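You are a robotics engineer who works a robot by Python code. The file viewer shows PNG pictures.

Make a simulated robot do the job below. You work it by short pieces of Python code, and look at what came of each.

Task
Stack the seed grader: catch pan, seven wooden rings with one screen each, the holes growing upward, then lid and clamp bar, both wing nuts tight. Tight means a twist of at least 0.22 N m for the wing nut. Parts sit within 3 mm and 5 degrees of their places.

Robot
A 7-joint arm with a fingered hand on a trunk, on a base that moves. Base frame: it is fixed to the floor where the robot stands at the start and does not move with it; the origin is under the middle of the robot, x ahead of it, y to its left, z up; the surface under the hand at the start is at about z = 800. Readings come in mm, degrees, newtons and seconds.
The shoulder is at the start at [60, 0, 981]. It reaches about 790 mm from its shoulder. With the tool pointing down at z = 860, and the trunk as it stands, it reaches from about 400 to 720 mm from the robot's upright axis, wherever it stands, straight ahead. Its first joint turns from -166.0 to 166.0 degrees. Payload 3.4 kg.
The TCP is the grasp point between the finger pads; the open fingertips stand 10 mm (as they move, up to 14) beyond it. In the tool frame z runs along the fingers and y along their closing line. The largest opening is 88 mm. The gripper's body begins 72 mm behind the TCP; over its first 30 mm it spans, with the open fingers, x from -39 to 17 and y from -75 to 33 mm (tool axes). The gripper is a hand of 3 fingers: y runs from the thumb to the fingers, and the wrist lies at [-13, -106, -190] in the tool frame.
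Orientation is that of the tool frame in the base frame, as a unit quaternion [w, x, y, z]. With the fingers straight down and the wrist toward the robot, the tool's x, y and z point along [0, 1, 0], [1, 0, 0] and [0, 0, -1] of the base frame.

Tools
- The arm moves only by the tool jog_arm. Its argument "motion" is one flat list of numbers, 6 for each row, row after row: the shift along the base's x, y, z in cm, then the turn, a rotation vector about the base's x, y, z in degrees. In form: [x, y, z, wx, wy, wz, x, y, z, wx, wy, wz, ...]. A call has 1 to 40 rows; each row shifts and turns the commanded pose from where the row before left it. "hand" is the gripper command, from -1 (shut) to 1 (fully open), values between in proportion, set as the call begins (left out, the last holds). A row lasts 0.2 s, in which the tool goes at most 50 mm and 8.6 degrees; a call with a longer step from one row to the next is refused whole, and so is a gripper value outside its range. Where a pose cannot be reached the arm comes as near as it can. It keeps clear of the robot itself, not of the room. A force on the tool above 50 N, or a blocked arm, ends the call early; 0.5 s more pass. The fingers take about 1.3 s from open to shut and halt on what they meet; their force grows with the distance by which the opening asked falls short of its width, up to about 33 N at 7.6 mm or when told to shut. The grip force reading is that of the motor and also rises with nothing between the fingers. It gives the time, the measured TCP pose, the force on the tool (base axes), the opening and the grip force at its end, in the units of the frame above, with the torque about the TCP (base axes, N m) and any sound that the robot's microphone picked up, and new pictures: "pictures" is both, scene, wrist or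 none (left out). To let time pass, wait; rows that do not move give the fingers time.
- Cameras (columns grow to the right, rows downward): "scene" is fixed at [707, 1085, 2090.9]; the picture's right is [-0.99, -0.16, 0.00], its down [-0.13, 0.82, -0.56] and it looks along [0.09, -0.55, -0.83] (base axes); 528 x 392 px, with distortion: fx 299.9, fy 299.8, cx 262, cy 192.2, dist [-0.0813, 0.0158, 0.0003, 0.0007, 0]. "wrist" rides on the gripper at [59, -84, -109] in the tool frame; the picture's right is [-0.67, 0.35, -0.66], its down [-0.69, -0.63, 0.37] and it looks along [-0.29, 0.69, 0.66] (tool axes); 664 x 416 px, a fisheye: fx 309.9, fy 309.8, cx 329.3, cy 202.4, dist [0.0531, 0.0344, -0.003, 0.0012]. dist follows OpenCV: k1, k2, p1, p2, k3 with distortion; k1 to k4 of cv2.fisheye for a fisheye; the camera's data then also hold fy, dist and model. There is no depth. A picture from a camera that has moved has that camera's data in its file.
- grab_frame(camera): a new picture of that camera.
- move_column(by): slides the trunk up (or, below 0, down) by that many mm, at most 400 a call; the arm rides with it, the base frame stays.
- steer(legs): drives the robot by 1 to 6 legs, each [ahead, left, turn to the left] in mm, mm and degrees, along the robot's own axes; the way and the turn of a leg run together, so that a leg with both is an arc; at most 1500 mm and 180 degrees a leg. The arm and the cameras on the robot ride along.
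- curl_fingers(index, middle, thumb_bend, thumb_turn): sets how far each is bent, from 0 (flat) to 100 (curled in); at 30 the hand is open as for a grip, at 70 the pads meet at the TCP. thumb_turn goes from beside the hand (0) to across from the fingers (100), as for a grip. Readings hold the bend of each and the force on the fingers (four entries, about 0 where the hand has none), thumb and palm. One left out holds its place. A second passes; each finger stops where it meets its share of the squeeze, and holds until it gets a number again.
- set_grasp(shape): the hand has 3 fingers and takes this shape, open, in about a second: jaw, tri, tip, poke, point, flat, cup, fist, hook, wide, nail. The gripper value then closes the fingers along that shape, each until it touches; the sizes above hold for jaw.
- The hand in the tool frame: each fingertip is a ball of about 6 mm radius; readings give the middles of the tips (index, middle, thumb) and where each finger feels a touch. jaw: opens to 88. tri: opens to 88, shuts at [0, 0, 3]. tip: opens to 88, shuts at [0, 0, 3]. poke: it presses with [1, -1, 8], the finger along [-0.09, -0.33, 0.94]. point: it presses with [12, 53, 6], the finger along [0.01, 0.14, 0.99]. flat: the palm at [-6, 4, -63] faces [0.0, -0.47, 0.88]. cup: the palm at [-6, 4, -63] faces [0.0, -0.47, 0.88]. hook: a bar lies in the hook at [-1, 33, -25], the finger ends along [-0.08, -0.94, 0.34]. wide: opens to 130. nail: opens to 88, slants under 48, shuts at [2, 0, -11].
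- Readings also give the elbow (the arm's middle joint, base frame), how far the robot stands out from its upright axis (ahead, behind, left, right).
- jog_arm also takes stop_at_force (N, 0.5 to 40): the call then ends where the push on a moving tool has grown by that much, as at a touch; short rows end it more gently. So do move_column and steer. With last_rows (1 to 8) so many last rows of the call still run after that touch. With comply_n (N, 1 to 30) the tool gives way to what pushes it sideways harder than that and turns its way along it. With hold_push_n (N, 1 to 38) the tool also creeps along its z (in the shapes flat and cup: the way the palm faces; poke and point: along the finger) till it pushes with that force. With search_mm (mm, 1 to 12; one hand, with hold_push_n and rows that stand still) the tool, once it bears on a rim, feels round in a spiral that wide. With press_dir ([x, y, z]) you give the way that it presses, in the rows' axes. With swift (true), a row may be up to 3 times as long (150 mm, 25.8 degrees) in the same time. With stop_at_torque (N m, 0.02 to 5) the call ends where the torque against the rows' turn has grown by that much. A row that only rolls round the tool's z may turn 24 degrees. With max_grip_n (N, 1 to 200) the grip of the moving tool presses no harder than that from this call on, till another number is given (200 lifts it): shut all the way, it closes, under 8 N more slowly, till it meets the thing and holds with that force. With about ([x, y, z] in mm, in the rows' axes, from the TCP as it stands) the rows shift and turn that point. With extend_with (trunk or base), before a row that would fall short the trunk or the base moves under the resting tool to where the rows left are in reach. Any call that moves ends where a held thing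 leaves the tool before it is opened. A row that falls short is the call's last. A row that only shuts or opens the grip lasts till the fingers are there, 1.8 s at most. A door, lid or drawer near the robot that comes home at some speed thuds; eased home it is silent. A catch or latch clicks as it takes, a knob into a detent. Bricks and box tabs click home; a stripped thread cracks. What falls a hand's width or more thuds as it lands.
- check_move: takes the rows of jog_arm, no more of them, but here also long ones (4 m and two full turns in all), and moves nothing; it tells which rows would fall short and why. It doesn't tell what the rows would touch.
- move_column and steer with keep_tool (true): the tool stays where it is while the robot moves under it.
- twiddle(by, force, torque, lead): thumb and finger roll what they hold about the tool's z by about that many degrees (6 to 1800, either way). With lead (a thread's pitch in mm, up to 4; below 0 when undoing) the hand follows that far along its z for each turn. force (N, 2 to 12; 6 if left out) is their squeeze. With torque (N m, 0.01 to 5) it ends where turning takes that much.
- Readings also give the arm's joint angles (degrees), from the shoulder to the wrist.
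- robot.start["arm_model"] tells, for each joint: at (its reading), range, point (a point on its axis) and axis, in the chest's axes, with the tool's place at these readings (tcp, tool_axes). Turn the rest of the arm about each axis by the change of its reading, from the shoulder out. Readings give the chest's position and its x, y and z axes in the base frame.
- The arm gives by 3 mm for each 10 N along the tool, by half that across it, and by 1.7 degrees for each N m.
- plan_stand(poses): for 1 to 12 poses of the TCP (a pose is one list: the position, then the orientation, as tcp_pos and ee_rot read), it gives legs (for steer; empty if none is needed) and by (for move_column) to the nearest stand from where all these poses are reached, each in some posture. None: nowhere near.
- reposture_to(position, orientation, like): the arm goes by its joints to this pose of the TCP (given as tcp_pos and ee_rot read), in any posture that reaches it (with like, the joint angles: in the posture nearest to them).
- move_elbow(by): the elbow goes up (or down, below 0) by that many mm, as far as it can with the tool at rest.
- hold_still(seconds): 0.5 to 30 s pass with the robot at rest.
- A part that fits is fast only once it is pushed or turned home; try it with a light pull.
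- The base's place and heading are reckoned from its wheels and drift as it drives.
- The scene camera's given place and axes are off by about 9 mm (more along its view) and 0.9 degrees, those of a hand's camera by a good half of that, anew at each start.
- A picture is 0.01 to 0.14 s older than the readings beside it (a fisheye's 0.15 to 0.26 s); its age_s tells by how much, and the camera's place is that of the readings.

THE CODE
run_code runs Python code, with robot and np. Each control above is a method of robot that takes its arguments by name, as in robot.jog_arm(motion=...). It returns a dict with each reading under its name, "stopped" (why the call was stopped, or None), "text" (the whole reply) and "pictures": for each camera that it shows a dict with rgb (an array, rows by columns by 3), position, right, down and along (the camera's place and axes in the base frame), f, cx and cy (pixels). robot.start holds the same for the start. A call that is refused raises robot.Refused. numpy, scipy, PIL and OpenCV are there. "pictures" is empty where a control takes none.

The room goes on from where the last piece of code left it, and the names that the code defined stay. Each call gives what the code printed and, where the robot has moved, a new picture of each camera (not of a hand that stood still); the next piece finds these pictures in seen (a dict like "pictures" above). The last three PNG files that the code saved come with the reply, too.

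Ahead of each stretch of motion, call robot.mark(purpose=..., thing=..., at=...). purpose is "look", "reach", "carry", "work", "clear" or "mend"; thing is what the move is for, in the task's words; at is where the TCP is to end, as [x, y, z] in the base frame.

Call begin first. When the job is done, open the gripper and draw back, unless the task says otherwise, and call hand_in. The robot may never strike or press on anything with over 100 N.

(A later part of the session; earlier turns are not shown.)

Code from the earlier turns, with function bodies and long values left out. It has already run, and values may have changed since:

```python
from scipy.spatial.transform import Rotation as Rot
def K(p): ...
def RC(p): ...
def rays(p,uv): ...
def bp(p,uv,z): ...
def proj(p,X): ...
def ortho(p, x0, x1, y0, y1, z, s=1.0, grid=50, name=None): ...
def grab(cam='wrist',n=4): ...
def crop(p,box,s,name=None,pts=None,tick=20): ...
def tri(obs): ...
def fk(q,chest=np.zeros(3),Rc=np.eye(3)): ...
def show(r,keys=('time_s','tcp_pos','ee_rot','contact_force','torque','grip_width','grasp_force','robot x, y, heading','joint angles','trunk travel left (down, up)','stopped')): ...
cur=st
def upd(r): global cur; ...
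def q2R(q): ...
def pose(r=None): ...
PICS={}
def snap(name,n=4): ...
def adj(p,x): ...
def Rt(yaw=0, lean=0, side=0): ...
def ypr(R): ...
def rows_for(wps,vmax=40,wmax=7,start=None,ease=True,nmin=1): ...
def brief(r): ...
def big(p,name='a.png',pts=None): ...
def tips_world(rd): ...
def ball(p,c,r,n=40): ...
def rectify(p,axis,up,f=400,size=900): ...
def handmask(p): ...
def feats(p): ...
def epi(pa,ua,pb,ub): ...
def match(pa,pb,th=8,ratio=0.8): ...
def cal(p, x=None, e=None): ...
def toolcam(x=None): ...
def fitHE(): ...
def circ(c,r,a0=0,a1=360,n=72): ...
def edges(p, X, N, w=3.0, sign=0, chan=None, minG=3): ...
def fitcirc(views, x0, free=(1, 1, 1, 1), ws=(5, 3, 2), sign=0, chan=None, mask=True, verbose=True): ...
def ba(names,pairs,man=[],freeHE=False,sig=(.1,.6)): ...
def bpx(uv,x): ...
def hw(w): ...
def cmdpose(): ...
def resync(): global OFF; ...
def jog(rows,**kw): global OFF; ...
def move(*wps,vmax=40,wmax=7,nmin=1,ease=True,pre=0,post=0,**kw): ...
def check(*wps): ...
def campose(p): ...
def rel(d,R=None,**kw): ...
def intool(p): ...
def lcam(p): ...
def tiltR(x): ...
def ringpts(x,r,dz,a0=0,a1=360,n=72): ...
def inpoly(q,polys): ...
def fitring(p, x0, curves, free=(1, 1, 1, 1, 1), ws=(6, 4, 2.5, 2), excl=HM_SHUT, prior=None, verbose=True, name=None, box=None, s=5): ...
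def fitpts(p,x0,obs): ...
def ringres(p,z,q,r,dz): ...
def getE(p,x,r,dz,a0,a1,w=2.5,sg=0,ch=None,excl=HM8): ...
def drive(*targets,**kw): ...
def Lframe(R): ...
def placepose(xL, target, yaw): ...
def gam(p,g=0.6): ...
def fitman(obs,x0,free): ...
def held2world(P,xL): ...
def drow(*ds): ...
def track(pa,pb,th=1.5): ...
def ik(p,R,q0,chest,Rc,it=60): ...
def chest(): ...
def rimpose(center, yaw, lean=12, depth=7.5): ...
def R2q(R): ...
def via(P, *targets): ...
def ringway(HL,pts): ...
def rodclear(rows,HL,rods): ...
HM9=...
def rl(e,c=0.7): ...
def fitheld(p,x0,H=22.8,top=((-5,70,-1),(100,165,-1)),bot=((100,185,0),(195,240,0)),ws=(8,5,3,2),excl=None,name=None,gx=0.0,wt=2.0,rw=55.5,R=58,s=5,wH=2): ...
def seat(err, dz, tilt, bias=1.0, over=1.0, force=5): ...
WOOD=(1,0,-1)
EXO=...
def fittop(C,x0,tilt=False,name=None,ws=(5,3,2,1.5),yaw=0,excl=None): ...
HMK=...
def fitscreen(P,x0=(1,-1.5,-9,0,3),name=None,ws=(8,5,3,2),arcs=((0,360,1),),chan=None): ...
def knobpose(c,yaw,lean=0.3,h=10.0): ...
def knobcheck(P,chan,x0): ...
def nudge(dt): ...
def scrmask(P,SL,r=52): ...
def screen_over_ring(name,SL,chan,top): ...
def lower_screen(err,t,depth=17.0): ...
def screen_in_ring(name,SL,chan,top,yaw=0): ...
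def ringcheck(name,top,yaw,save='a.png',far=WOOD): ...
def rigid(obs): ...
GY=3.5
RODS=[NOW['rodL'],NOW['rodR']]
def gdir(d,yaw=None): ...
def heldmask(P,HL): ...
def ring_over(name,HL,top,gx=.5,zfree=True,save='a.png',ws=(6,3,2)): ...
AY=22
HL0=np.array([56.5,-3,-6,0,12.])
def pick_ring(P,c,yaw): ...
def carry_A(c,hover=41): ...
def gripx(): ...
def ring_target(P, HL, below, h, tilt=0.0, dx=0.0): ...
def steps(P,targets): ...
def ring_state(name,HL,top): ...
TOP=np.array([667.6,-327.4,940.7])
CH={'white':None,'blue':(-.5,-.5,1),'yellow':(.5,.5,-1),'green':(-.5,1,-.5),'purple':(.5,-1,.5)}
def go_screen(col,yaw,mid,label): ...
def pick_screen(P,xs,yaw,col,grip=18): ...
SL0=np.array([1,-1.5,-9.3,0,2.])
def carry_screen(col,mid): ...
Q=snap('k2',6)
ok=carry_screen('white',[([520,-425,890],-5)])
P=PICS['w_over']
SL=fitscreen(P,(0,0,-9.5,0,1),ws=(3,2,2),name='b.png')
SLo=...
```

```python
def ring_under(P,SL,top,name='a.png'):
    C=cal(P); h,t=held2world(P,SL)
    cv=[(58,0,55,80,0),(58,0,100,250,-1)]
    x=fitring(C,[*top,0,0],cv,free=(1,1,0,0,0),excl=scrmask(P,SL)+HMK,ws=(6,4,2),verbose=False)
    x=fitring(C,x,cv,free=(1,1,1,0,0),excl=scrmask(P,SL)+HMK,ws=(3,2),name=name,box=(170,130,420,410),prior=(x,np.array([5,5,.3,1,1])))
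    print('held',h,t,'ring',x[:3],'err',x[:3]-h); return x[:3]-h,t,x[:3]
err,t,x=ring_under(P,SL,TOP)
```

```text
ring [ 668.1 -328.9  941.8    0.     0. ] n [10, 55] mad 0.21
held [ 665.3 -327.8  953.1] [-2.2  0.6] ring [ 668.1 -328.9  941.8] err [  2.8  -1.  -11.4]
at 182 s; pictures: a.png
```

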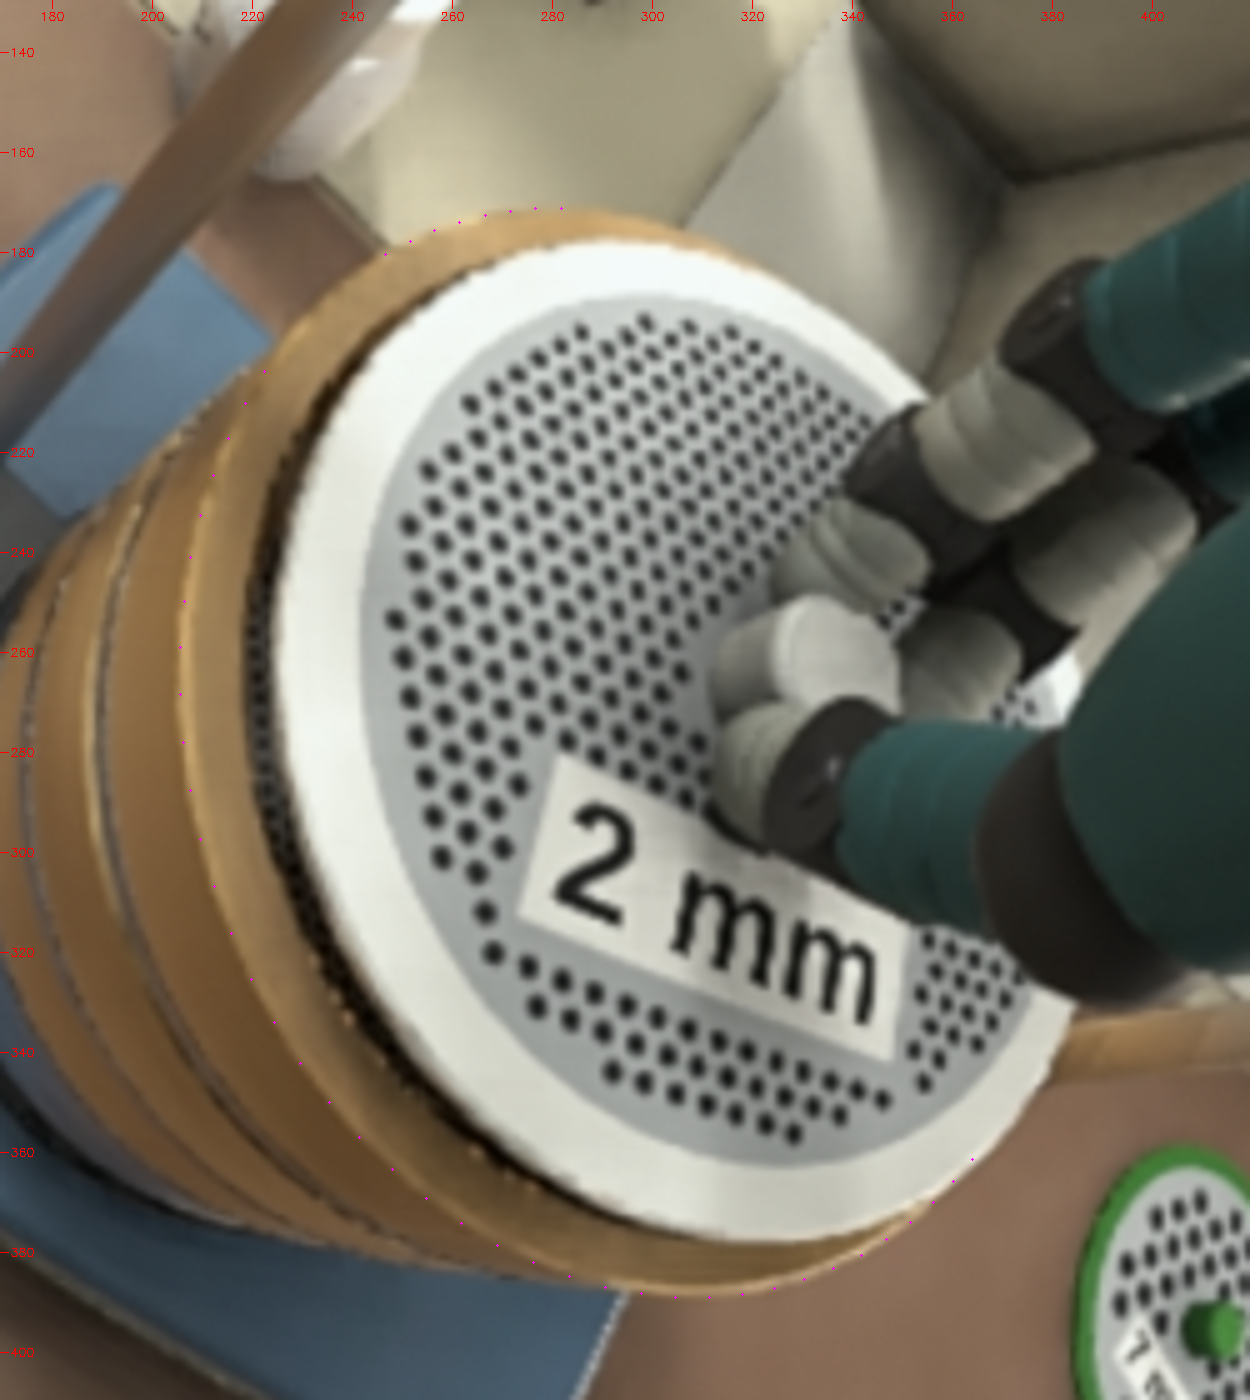

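```python
lower_screen(err,t)
P=snap('w_in',6); C=cal(P)
SL=fitscreen(P,SL,ws=(3,2,2),arcs=((-60,95,1),(215,290,1))); h,t=held2world(P,SL)
x=fitring(C,[*TOP,0,0],[(58,0,20,70,0),(58,0,100,200,-1),(58,0,210,265,0)],free=(1,1,1,0,0),excl=HMK,ws=(4,3,2),name='a.png',box=(190,130,440,410))
print('held',h,t,'ring',x[:3],'err',x[:3]-h)
```

```text
t=184.1 p=[ 669.5 -328.3  934.3] ypl=[3.4 2.6 1.9] F=[0.3, 0.3, 0.8] T=[0.01, 0.09, 0.0] w=6.4 g=17.6 stop=stopped in row 9: the force on the tool changed by as much as was asked; the commanded pose now lies on the row's line, as far along as the tool got
   meas-cmd [ 0.5 -2.1  4.1] rot [-0.2  0.1  0. ] ff [16.1, 11.5, 0.0, 0.0, 19.9, 0.0] touch [[-0.4, 10.3, 2.8], [-6.3, 4.7, 4.4], [0.6, -8.3, 3.4]]
time_s: 184.1
tcp_pos: [669.5, -328.3, 934.3]
ee_rot: [0.003, 0.685, 0.728, 0.028]
contact_force: [0.3, 0.3, 0.8]
torque: [0.01, 0.09, 0.0]
grip_width: 6.4
grasp_force: 17.6
shape: wide
bend: [64.0, 70.0, 66.0, 100.0]
finger forces: [16.1, 11.5, 0.0, 0.0, 19.9, 0.0]
fingertips: [[0.5, 12.0, 3.4], [-9.3, 5.7, 2.7], [-0.5, -11.7, 2.5]]
touch: [[-0.4, 10.3, 2.8], [-6.3, 4.7, 4.4], [0.6, -8.3, 3.4]]
joint angles: [-127.0, -33.9, -104.2, 81.4, -46.9, 52.0, 25.8]
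elbow: [266.0, -456.9, 1094.3]
joints allow a turn about the tool's z of: [70.0, -70.0]
trunk travel left (down, up): [-355.0, 235.0]
robot x, y, heading: [81.9, -374.8, 3.3]
stands out: [630.0, 269.0, 278.0, 268.0]
chest position: [81.3, -369.1, 882.2]
chest axes: [[0.9985, 0.0542, 0.0002], [-0.0542, 0.9985, -0.0004], [-0.0003, 0.0003, 1.0]]
stopped in row 9: the force on the tool changed by as much as was asked; the commanded pose now lies on the row's line, as far along as the tool got
ring [ 0.6  0.  -9.5 -2.1  2.7] n [35, 16] mad 0.07
ring [ 669.4 -328.2  941.     0.     0. ] n [20, 39, 22] mad 0.23
held [ 670.7 -328.   923.8] [-0.1  0. ] ring [ 669.4 -328.2  941. ] err [-1.3 -0.1 17.2]
at 184 s; pictures: scene, wrist, a.png
```

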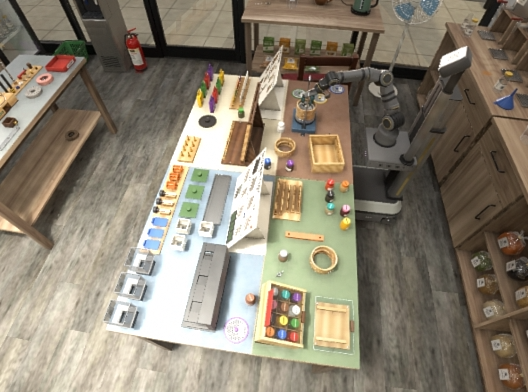

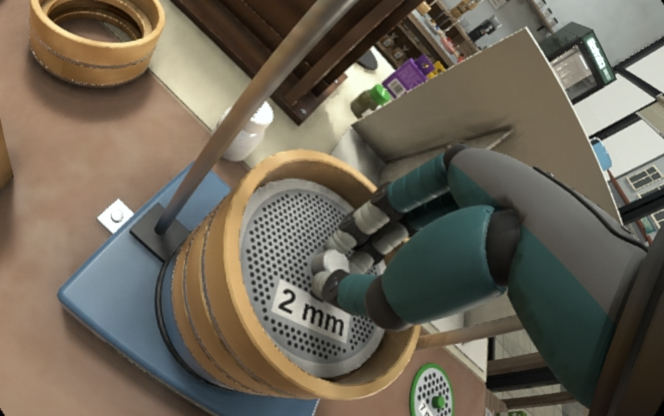

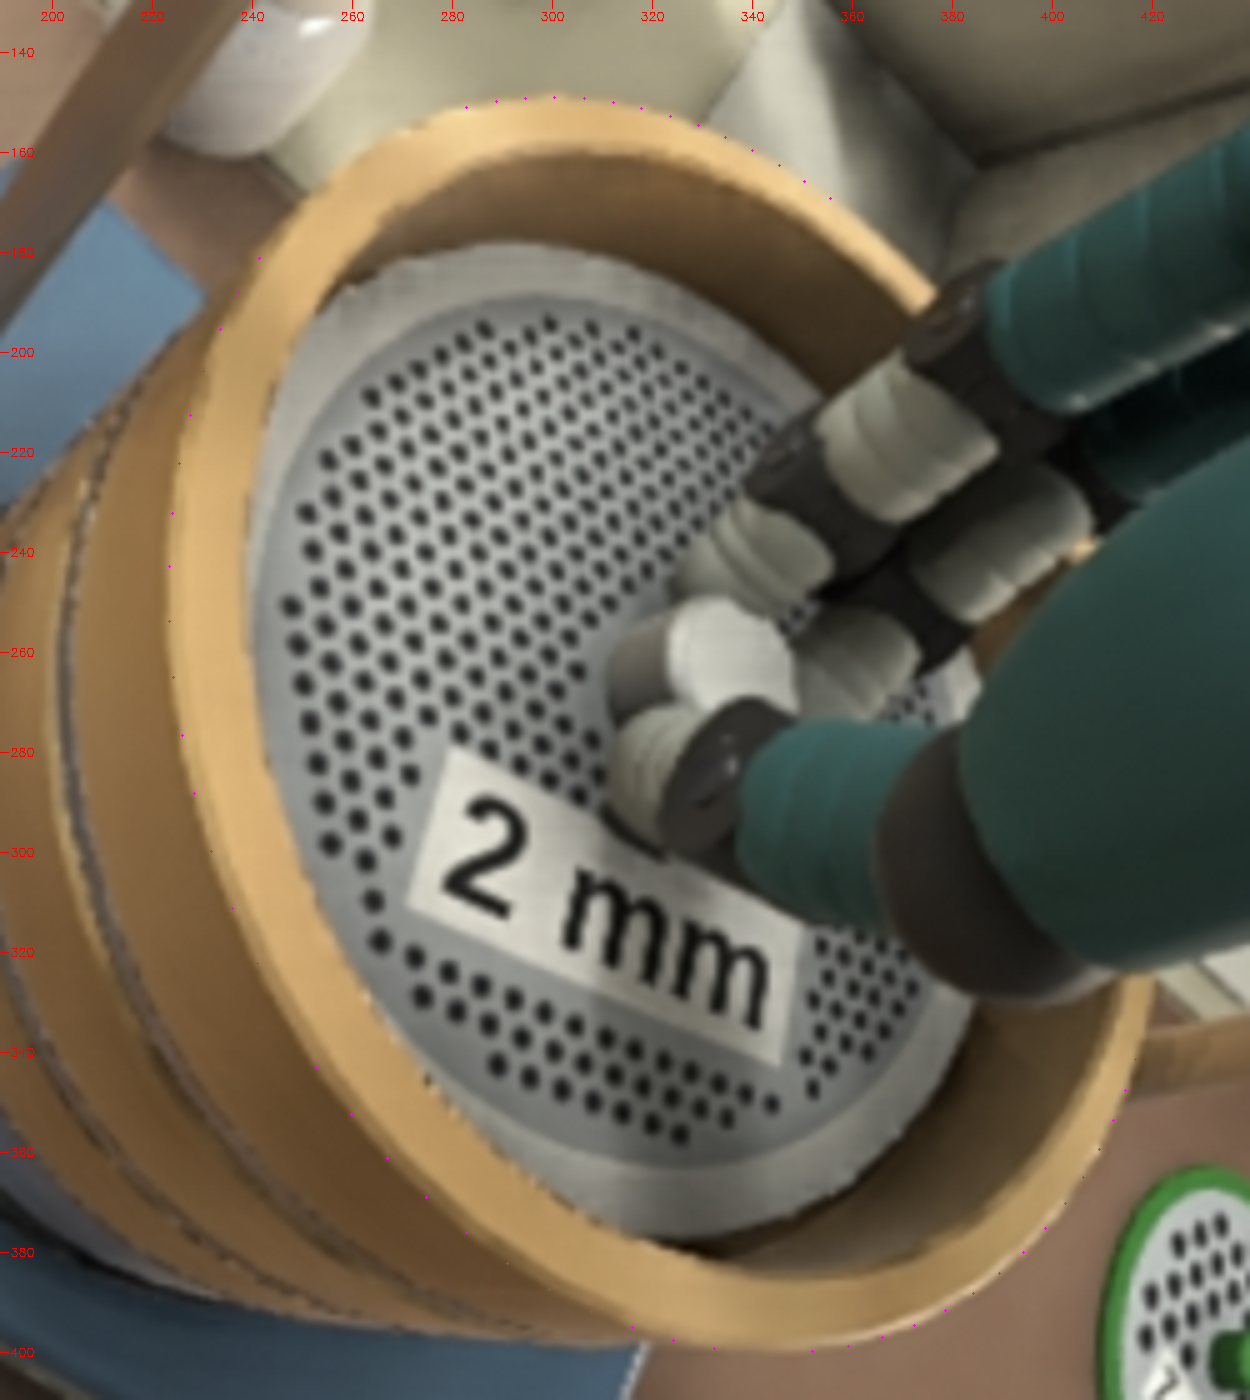

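```python
TOP=np.array([668.3,-328.0,940.9])
cA=np.array([754,-65.5,854.])
gp,gR=rimpose(cA,AY,12,9)
p,R=cmdpose()
robot.mark(purpose='clear',thing='2 mm screen',at=(p+[0,0,30]).tolist())
wp=[(p+[0,0,14],R),(p+gdir([-10,2,42]),Rt(GY,4)),([592,-255,985],Rt(9,9)),([590,-190,975],Rt(14,11)),([650,-120,935],Rt(19,12)),(gp+[-3,-1,26],gR)]
r=check(*wp,gp)
rows=rows_for(wp,42,start=cmdpose())
# clearance of hand points to rods
HP=np.array([[x,y,z] for x in (-24,20) for y in (-25,25) for z in (8,-30)]+[[x,y,z] for x in (-39,17) for y in (-75,33) for z in (-72,-102)]+[[75,-84,-109],[63,-96,-109],[63,-72,-109]],float)
def handclear(rows,rods=None,ztop=1090):
    p,R=cmdpose(); m=1e9
    for w in rows:
        for k in range(4):
            p=p+w[:3]*2.5; R=Rot.from_rotvec(np.radians(w[3:]/4)).as_matrix()@R
            Q=p+HP@R.T
            for r in (rods or RODS):
                d=np.hypot(np.hypot(*(Q[:,:2]-r).T),np.maximum(0,Q[:,2]-ztop))-4
                m=min(m,d.min())
    return m
print(len(rows),handclear(rows))
```

```text
every row is in reach
fingertips at the last pose, as now bent (base frame): [[713.0, -80.0, 848.0], [711.0, -92.0, 846.0], [692.0, -89.0, 844.0]]
11 28.57881563836603
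at 184 s; pictures: scene, wrist
```

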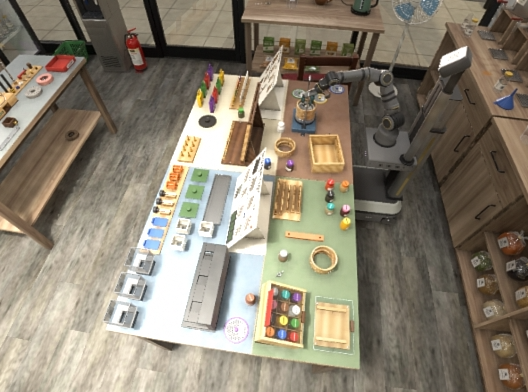

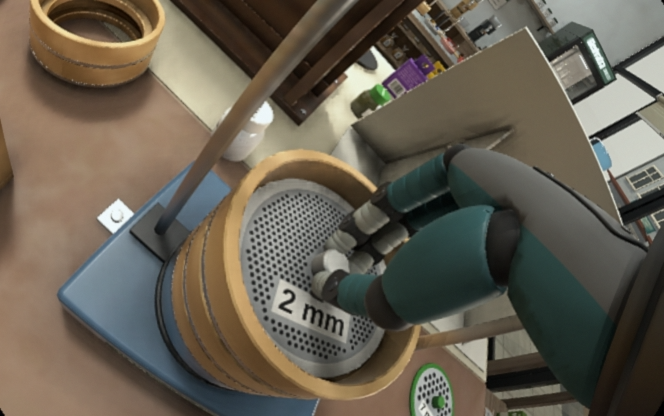

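```python
jog(np.vstack([np.zeros((2,6)),[[0,0,.8,0,0,0]]]),hand=hw(24))
robot.mark(purpose='reach',thing='wooden ring 4',at=gp.tolist())
move(*wp[1:],vmax=42)
print(cur['joint angles'])
P,c=ringcheck('A4',cA,AY); print(c)
```

```text
t=186.2 p=[ 669.3 -328.4  943.4] ypl=[3.4 2.7 2. ] F=[-0.7, 0.8, 0.8] T=[-0.05, -0.01, -0.01] w=27.1 g=0.1 stop=None
   meas-cmd [-0.2 -0.1  1.1] rot [ 0.1 -0.1  0. ] ff [0.1, 0.0, 0.0, 0.0, 0.1, 0.0] touch None
t=189.6 p=[698.8 -88.2 871.4] ypl=[22.3 12.   0. ] F=[0.6, -0.5, 0.3] T=[-0.01, -0.02, 0.0] w=27.1 g=0.1 stop=None
   meas-cmd [ 0.  -1.7 -1.9] rot [0.  0.  0.3] ff [0.0, 0.0, 0.0, 0.0, 0.0, 0.0] touch None
[-163.6, -53.8, -107.1, 71.8, -81.3, 47.0, 42.6]
ring [751.4 -67.  855.7   0.    0. ] n [35, 32] mad 0.35
[751.4 -67.  855.7]
at 190 s; pictures: scene, wrist, a.png
```

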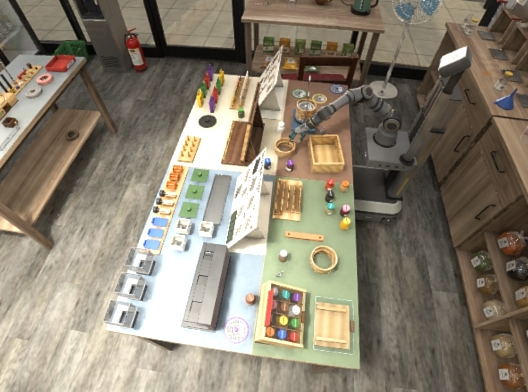

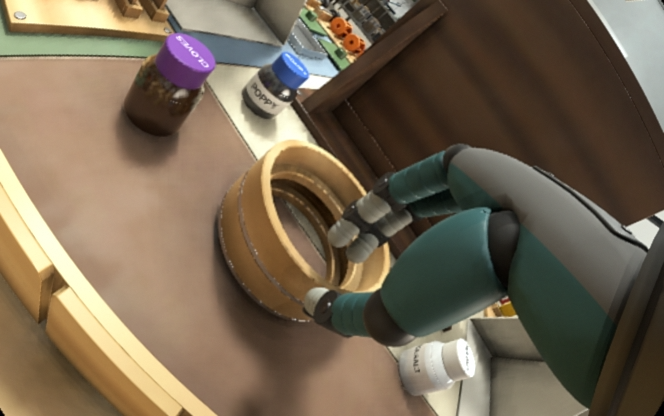

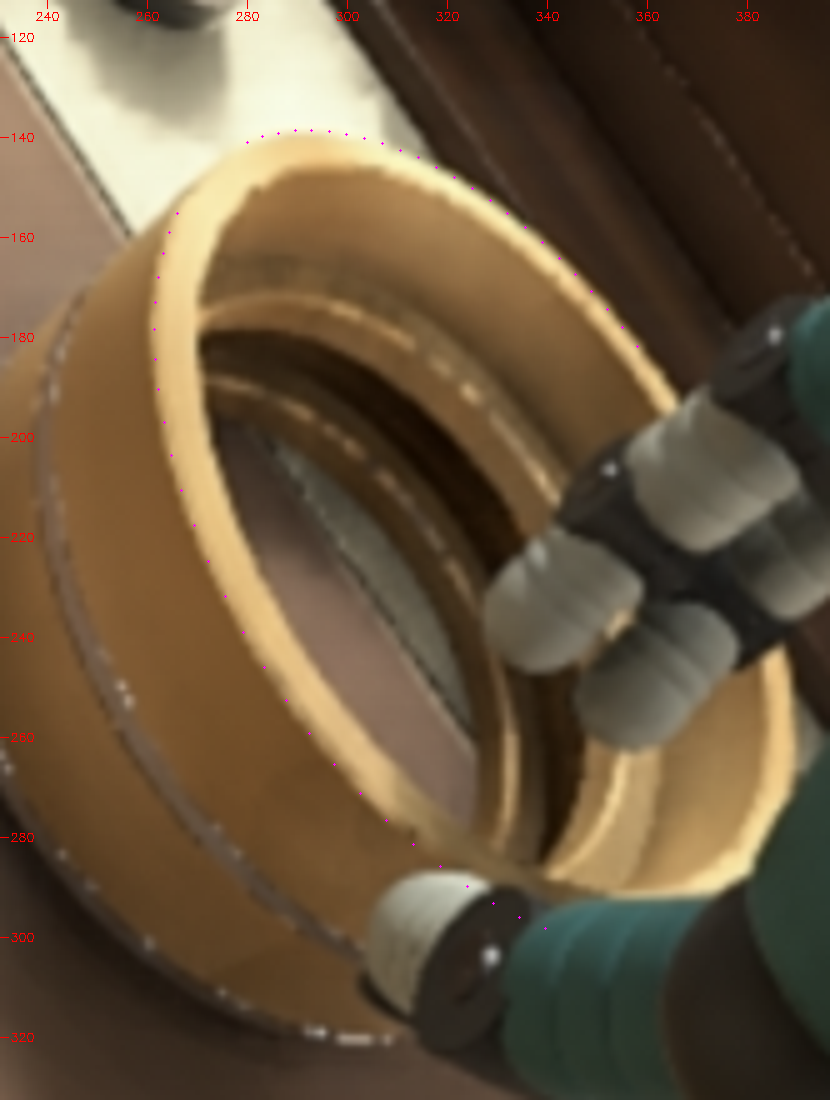

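```python
C=cal(P)
cv=[(58,0,-10+AY,78+AY,-1,WOOD),(58,0,100+AY,160+AY,-1),(58,0,250,300,0)]
x1=fitring(C,[*c,0,0],cv[:2],free=(1,1,1,0,0),excl=EXO,ws=(3,2))
x2=fitring(C,[752.5,-66.5,854,0,0],cv[:2],free=(1,1,0,0,0),excl=EXO,ws=(3,2))
c=(x1[:3]+x2[:3])/2; print(c)
ok=pick_ring(P,c,AY); print(ok)
if ok:
    robot.mark(purpose='carry',thing='wooden ring 4',at=(TOP+gdir([-55,0,18])).tolist())
    if carry_A(c):
        HL,err,t,x=ring_over('r4o',HL0,TOP,gx=gripx())
```

```text
ring [749.7 -67.9 856.8   0.    0. ] n [35, 24] mad 0.3
ring [753.3 -66.5 854.    0.    0. ] n [33, 24] mad 0.22
[751.5 -67.2 855.4]
t=190.8 p=[698.9 -86.2 848.5] ypl=[22.3 11.9  0.1] F=[-0.2, 0.6, 0.1] T=[-0.01, -0.02, -0.02] w=27.1 g=0.1 stop=None
   meas-cmd [-1.4 -0.5 -1.6] rot [0.1 0.1 0.3] ff [0.0, 0.0, 0.1, 0.0, 0.0, 0.1] touch None
t=193.0 p=[698.9 -86.2 848.7] ypl=[22.3 12.   0. ] F=[0.2, 0.0, -0.4] T=[0.03, 0.01, 0.01] w=1.3 g=33.3 stop=None
   meas-cmd [-1.4 -0.5 -1.4] rot [0.  0.  0.3] ff [22.6, 7.4, 0.0, 0.0, 28.7, 0.0] touch [[5.2, 0.8, 2.8], [-11.2, 4.3, 0.6], [-0.8, -3.3, 1.9]]
True
14 12.030496057819988
every row is in reach
fingertips at the last pose, as now bent (base frame): [[615.0, -322.0, 974.0], [621.0, -337.0, 978.0], [606.0, -328.0, 975.0]]
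t=197.0 p=[ 612.8 -329.3  976.7] ypl=[ 3.8 11.9 -0.1] F=[-0.7, 0.3, -0.9] T=[0.01, 0.03, -0.02] w=1.8 g=32.7 stop=None
   meas-cmd [ 0.2 -1.4 -0.5] rot [-0.1  0.1  0.2] ff [22.9, 10.2, 0.1, 0.0, 32.3, 0.0] touch [[4.7, 1.0, 2.7], [-4.9, 3.6, 0.2], [1.1, -2.6, 1.2]]
[-106.0, -49.7, -66.5, 100.3, -77.5, 62.9, 43.8]
held [ 55.4   3.5 -11.6   4.2  17.3 -23.2] grip [ 0.   3.4 -2.7] 13 36 mad 0.52 rms 0.6
ring [ 669.6 -329.1  940.9    0.     0. ] n [0, 39] mad 0.31
held [ 667.2 -321.   976.9] [3.6 5.7] below [ 669.6 -329.1  940.9] err [  2.4  -8.1 -12.3]
at 197 s; pictures: scene, wrist, a.png
```

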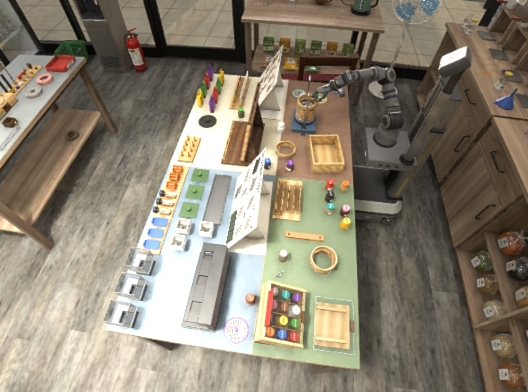

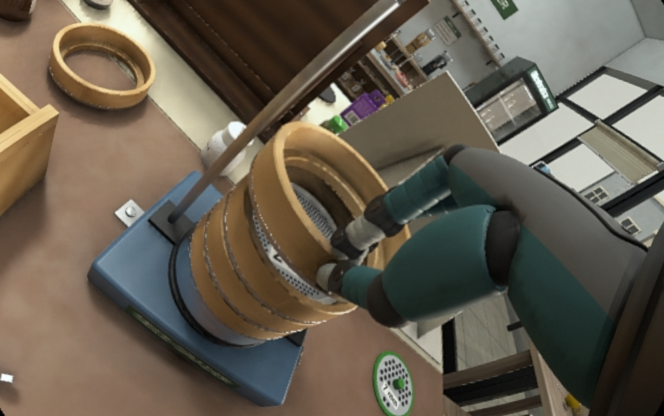

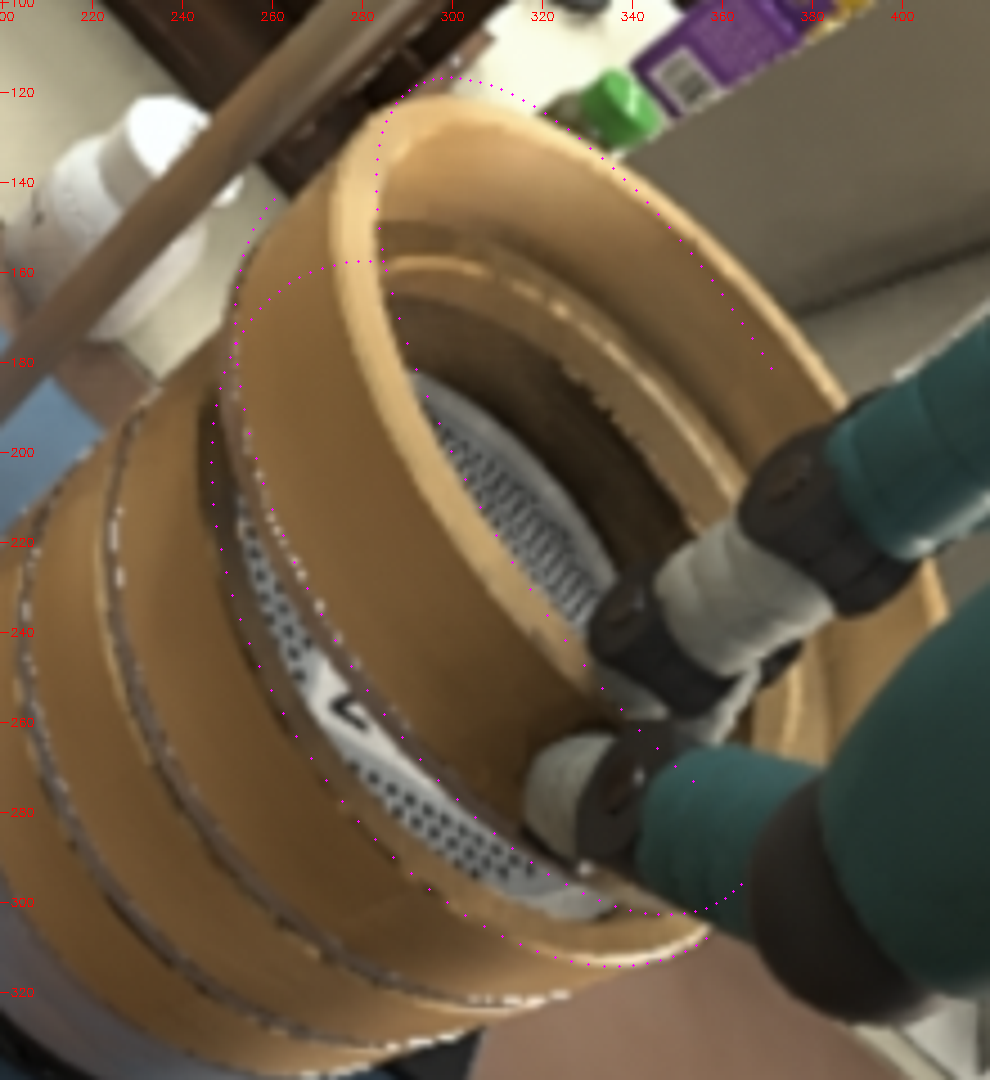

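```python
P=PICS['r4o']
for s in [(56.5,-3,-6,0,12),(56.5,-6,-9,0,14),(56,-8,-10,-3,15),(56,-3,-10,-3,15),(56,-6,-12,-3,17)]:
    H=fitheld(P,np.array(s,float),ws=(5,3,2),gx=gripx())
```

```text
held [ 55.2   2.9 -10.1   2.6  17.4 -23.4] grip [-0.2  2.9 -1.2] 16 34 mad 0.64 rms 0.69
held [ 55.8  -2.2  -9.9  -0.3  13.7 -23. ] grip [ 0.  -2.2 -4.5] 27 21 mad 0.34 rms 0.51
held [ 55.9  -2.7 -10.3  -0.1  13.3 -23. ] grip [ 0.  -2.7 -5.3] 27 23 mad 0.42 rms 0.56
held [ 55.7   3.3  -9.6  -3.9  13.9 -22.7] grip [-0.1  3.2 -4. ] 43 30 mad 0.19 rms 0.44
held [ 55.   -8.  -10.5 -21.2  20.3 -22.8] grip [ 0.2 -7.2  1.3] 13 31 mad 0.41 rms 0.54
at 197 s; pictures: none, as the robot has not moved
```

```python
def heldscore(P,x):
    L=lcam(P); sc=0
    for r,dz,a,b,sg in [(58,0,-5,70,-1),(58,0,100,165,-1),(53,0,0,165,1),(58,x[5],100,235,0)]:
        q=getE(L,x[:5],r,dz,a,b,1.5,sg,excl=HM9).reshape(-1,2)
        if len(q): sc+=(np.abs(ringres(L,x[:5],q,r,dz))<.7).sum()
    return sc
import io,contextlib
def bestheld(P,gx,starts=None,name='a.png'):
    out=[]
    for s in starts or [(56,y,z,rx,ry) for y in (-6,-1,4) for z,ry in ((-6,12),(-10,14),(-13,17)) for rx in (-4,0)]:
        try:
            with contextlib.redirect_stdout(io.StringIO()): H=fitheld(P,np.array(s,float),ws=(5,3,2,2),gx=gx)
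            out.append((heldscore(P,H),H))
        except Exception as e: pass
    out.sort(key=lambda a:-a[0])
    for s,H in out[:5]: print(s,H)
    H=out[0][1]; L=lcam(P)
    if name: crop(L,(220,100,430,340),5,name,np.vstack([proj(L,ringpts(H,58,0,-40,190,80)),proj(L,ringpts(H,53,0,-40,190,80)),proj(L,ringpts(H,58,H[5],90,240,50))]))
    return H
HL=bestheld(P,gripx())
```

```text
91 [ 55.6   4.1  -9.4  -4.   14.2 -22.8]
91 [ 55.6   4.1  -9.4  -4.   14.2 -22.9]
91 [ 55.8   4.2  -9.6  -3.9  14.1 -22.9]
91 [ 55.8   4.2  -9.6  -3.9  14.1 -22.9]
91 [ 55.8   4.2  -9.6  -3.9  14.1 -22.9]
at 197 s; pictures: a.png
```

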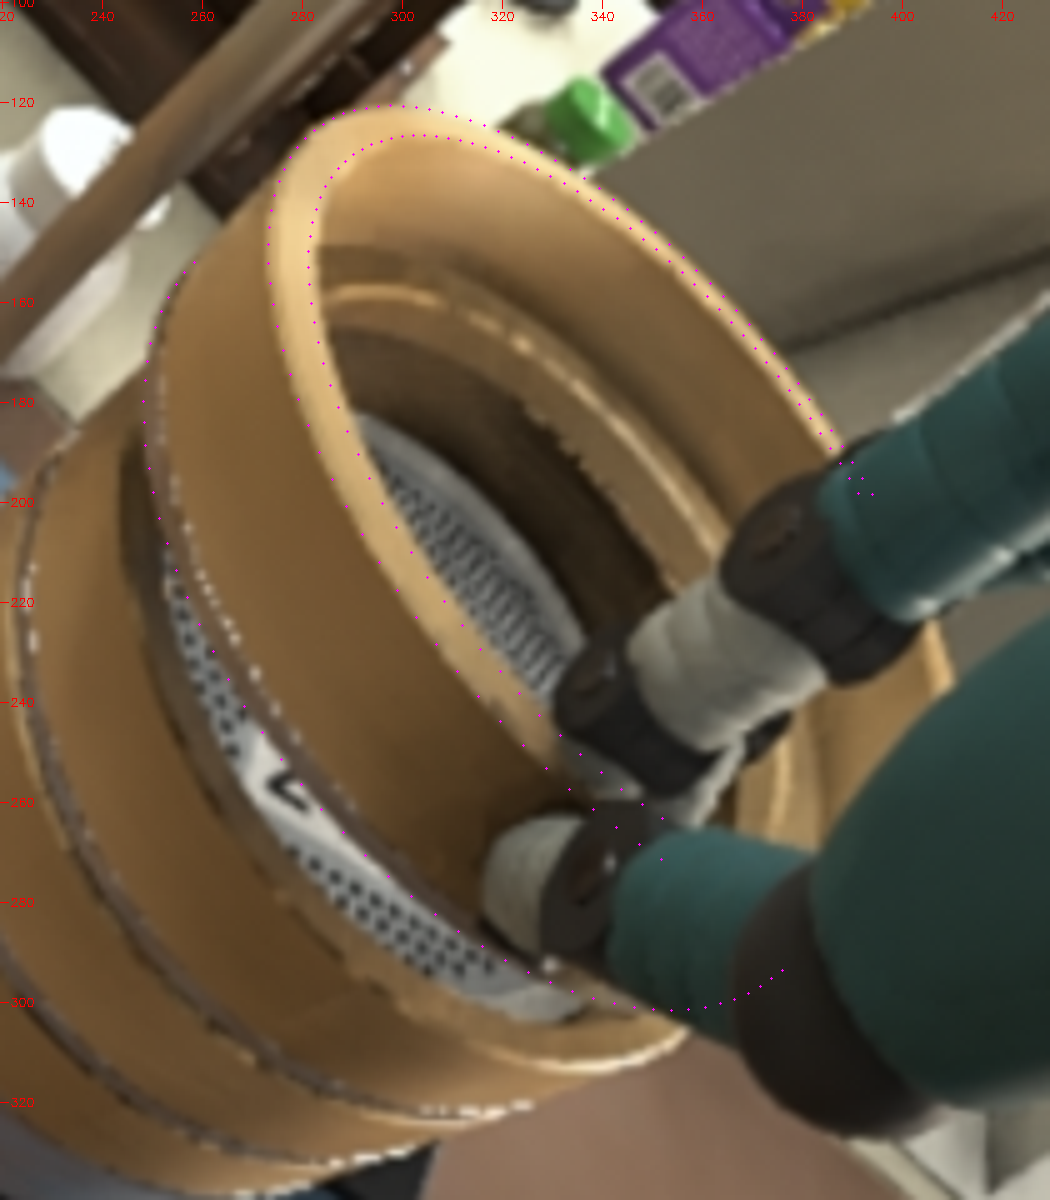

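```python
HL,err,t,x=ring_over('r4o',HL,TOP,gx=gripx(),ws=(2,2),save=None); P=PICS['r4o']
if np.linalg.norm(err[:2])<12 and np.linalg.norm(x-TOP)<4:
    jog(steps(P,[ring_target(P,HL,x,13,1.5,-.7),ring_target(P,HL,x,7.5,1.5,-.7)]))
    HL,err,t,x=ring_over('r4p',HL,x,gx=gripx(),ws=(3,2,2)); P=PICS['r4p']
```

```text
held [ 55.8   4.1  -9.6  -3.9  14.1 -23. ] grip [ 0.   4.1 -3.8] 49 36 mad 0.14 rms 0.35
ring [ 669.5 -329.   940.9    0.     0. ] n [0, 35] mad 0.28
held [ 667.1 -320.3  978.9] [-4.2  2. ] below [ 669.5 -329.   940.9] err [  2.4  -8.7 -14.3]
[[0.24, -0.84, -0.24, 4.09, -0.51, -0.11], [0.0, 0.0, -0.55, 0.0, 0.0, 0.0]]
t=197.9 p=[ 615.1 -335.3  967.4] ypl=[ 2.8 12.9  4.4] F=[0.1, 0.6, -1.7] T=[-0.03, 0.01, -0.04] w=1.5 g=32.8 stop=None
   meas-cmd [ 0.1  1.  -1.9] rot [ 0.3 -0.2  0.3] ff [22.5, 10.3, 0.0, 0.0, 31.9, 0.0] touch [[5.0, 0.8, 3.0], [-7.5, 4.2, -0.4], [1.0, -2.3, 2.0]]
held [ 55.5   1.8  -9.5  -2.9  14.3 -23. ] grip [-0.2  1.7 -3.5] 48 36 mad 0.18 rms 0.41
ring [ 668.7 -326.7  941.     0.     0. ] n [0, 33] mad 0.1
held [ 670.7 -329.9  972.1] [1.3 1.4] below [ 668.7 -326.7  941. ] err [-2.   3.2 -7.4]
at 198 s; pictures: scene, wrist, a.png
```

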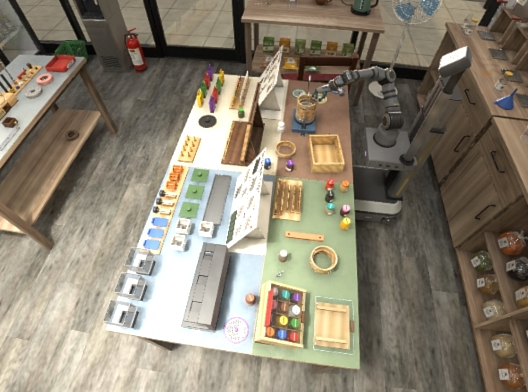

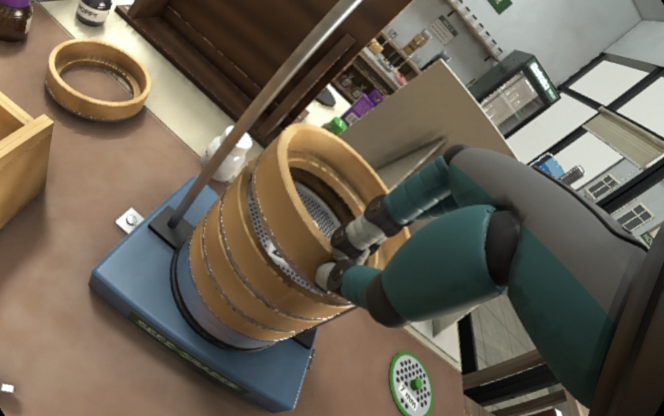

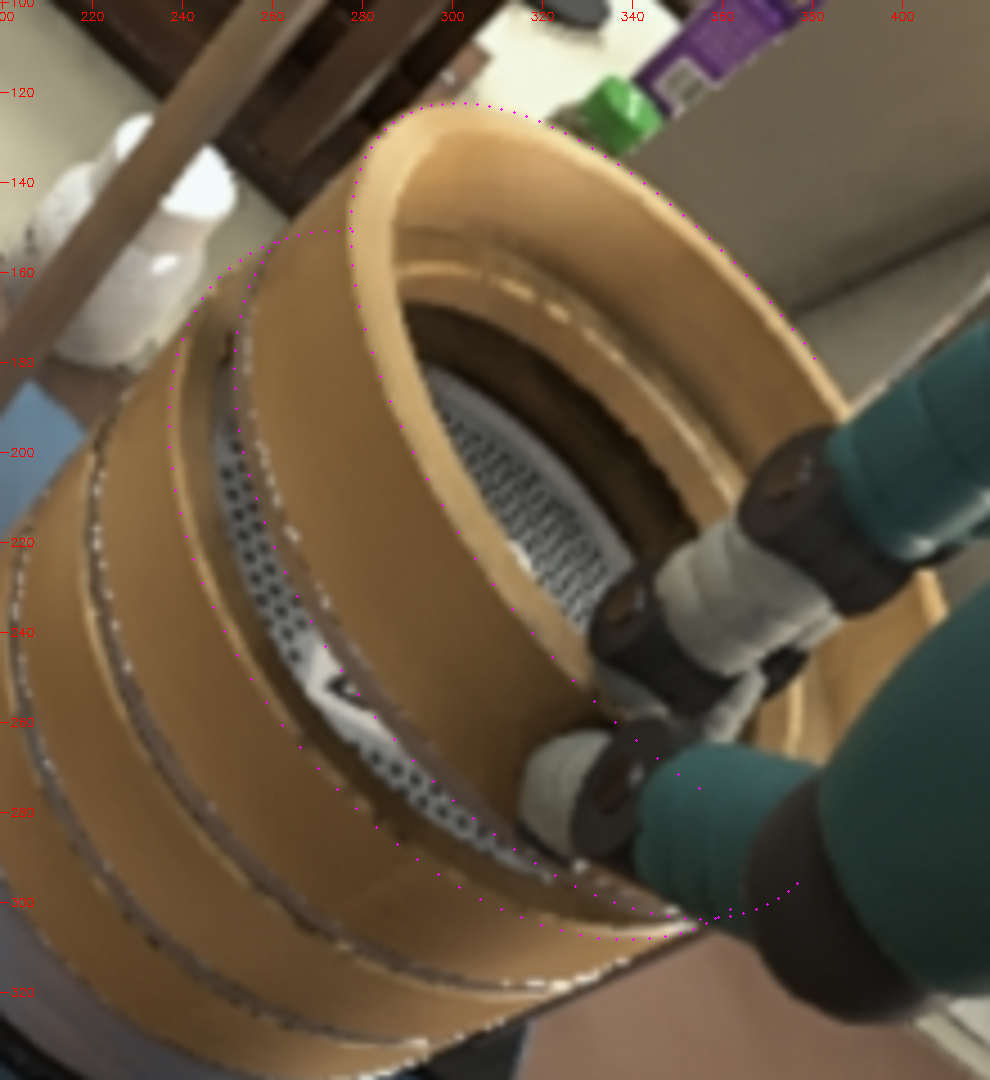

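```python
jog(steps(P,[ring_target(P,HL,x,7.2,1.5,-.6),ring_target(P,HL,x,5.5,1.4,-.3),ring_target(P,HL,x,3,1.2,0),ring_target(P,HL,x,1,.6,0),ring_target(P,HL,x,-.7,0,0)]),stop_at_force=4)
HL,h,t=ring_state('r4s',HL,x)
```

```text
[[-0.19, 0.3, -0.0, -1.4, 0.07, 0.04], [0.03, 0.0, -0.18, 0.01, -0.1, -0.0], [0.02, 0.0, -0.27, 0.01, -0.2, -0.0], [-0.02, -0.0, -0.26, 0.04, -0.6, -0.01], [-0.02, -0.0, -0.23, 0.04, -0.6, -0.01]]
t=199.4 p=[ 612.4 -332.   960. ] ypl=[ 3.2 14.1  2.7] F=[1.1, 1.6, 3.0] T=[-0.03, -0.04, 0.07] w=1.6 g=33.3 stop=None
   meas-cmd [-0.7  1.2  0.1] rot [-0.   0.   0.3] ff [22.5, 10.0, 0.0, 0.0, 31.0, 0.0] touch [[5.2, 1.0, 2.3], [-7.5, 3.1, -0.4], [2.2, -3.5, 1.9]]
held [ 54.8   0.1  -6.7  -3.   11.5 -23.7] grip [-1.2 -0.  -3.5] 39 43 mad 0.26 rms 0.49
held [ 667.2 -329.2  967.6] [-0.  -2.6] above seat 2.9668404734430176
at 199 s; pictures: scene, wrist, a.png
```

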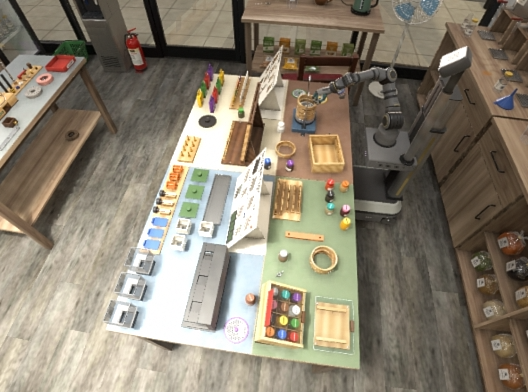

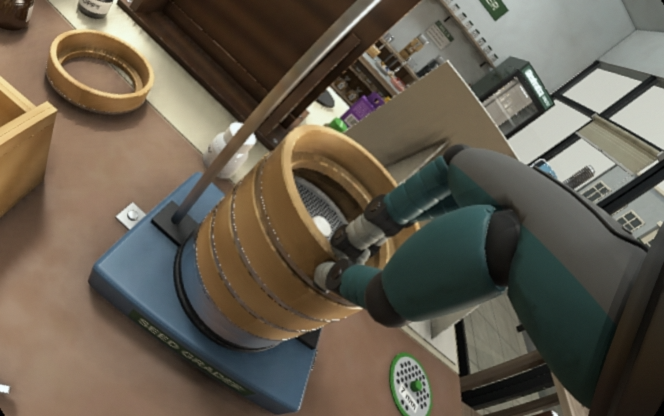

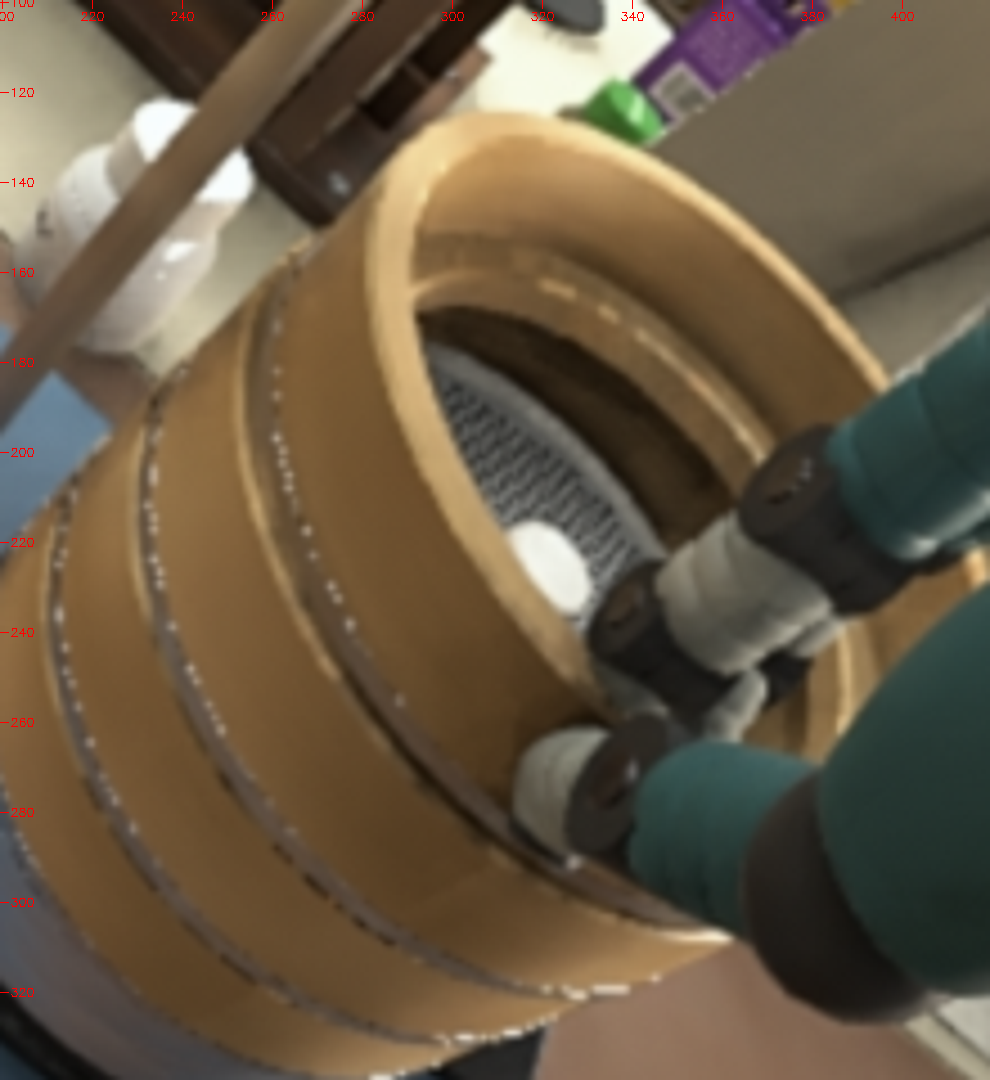

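```python
P=PICS['r4s']; C=cal(P)
HL=bestheld(P,gripx(),starts=[(55,y,z,-3,ry) for y in (-2,1) for z,ry in ((-6,11),(-8,13))],name=None)
h,t=held2world(P,HL)
cv=[(58,0,97+GY,160+GY,-1),(58,0,190+GY,228+GY,-1)]
xb=fitring(C,[*x,0,0],cv,free=(1,1,0,0,0),excl=HM9,ws=(3,2,1.5))
print(h,t,xb)
L=lcam(P)
crop(C,(200,100,420,340),5.5,'a.png',np.vstack([proj(C,circ(xb[:3],58,60,240,60)),proj(L,ringpts(HL,58,0,-20,190,70)),proj(L,ringpts(HL,58,-23.7,90,240,50))]));
```

```text
84 [ 54.8   0.1  -5.9  -3.8  11.2 -23.9]
84 [ 54.8   0.1  -6.4  -3.3  11.3 -23.8]
84 [ 54.8   0.1  -5.9  -3.8  11.2 -23.9]
84 [ 54.8   0.1  -6.4  -3.3  11.3 -23.8]
ring [ 669.2 -327.5  941.     0.     0. ] n [16, 6] mad 0.8
[ 666.9 -329.3  968.4] [-0.8 -3. ] [ 669.2 -327.5  941.     0.     0. ]
at 199 s; pictures: a.png
```

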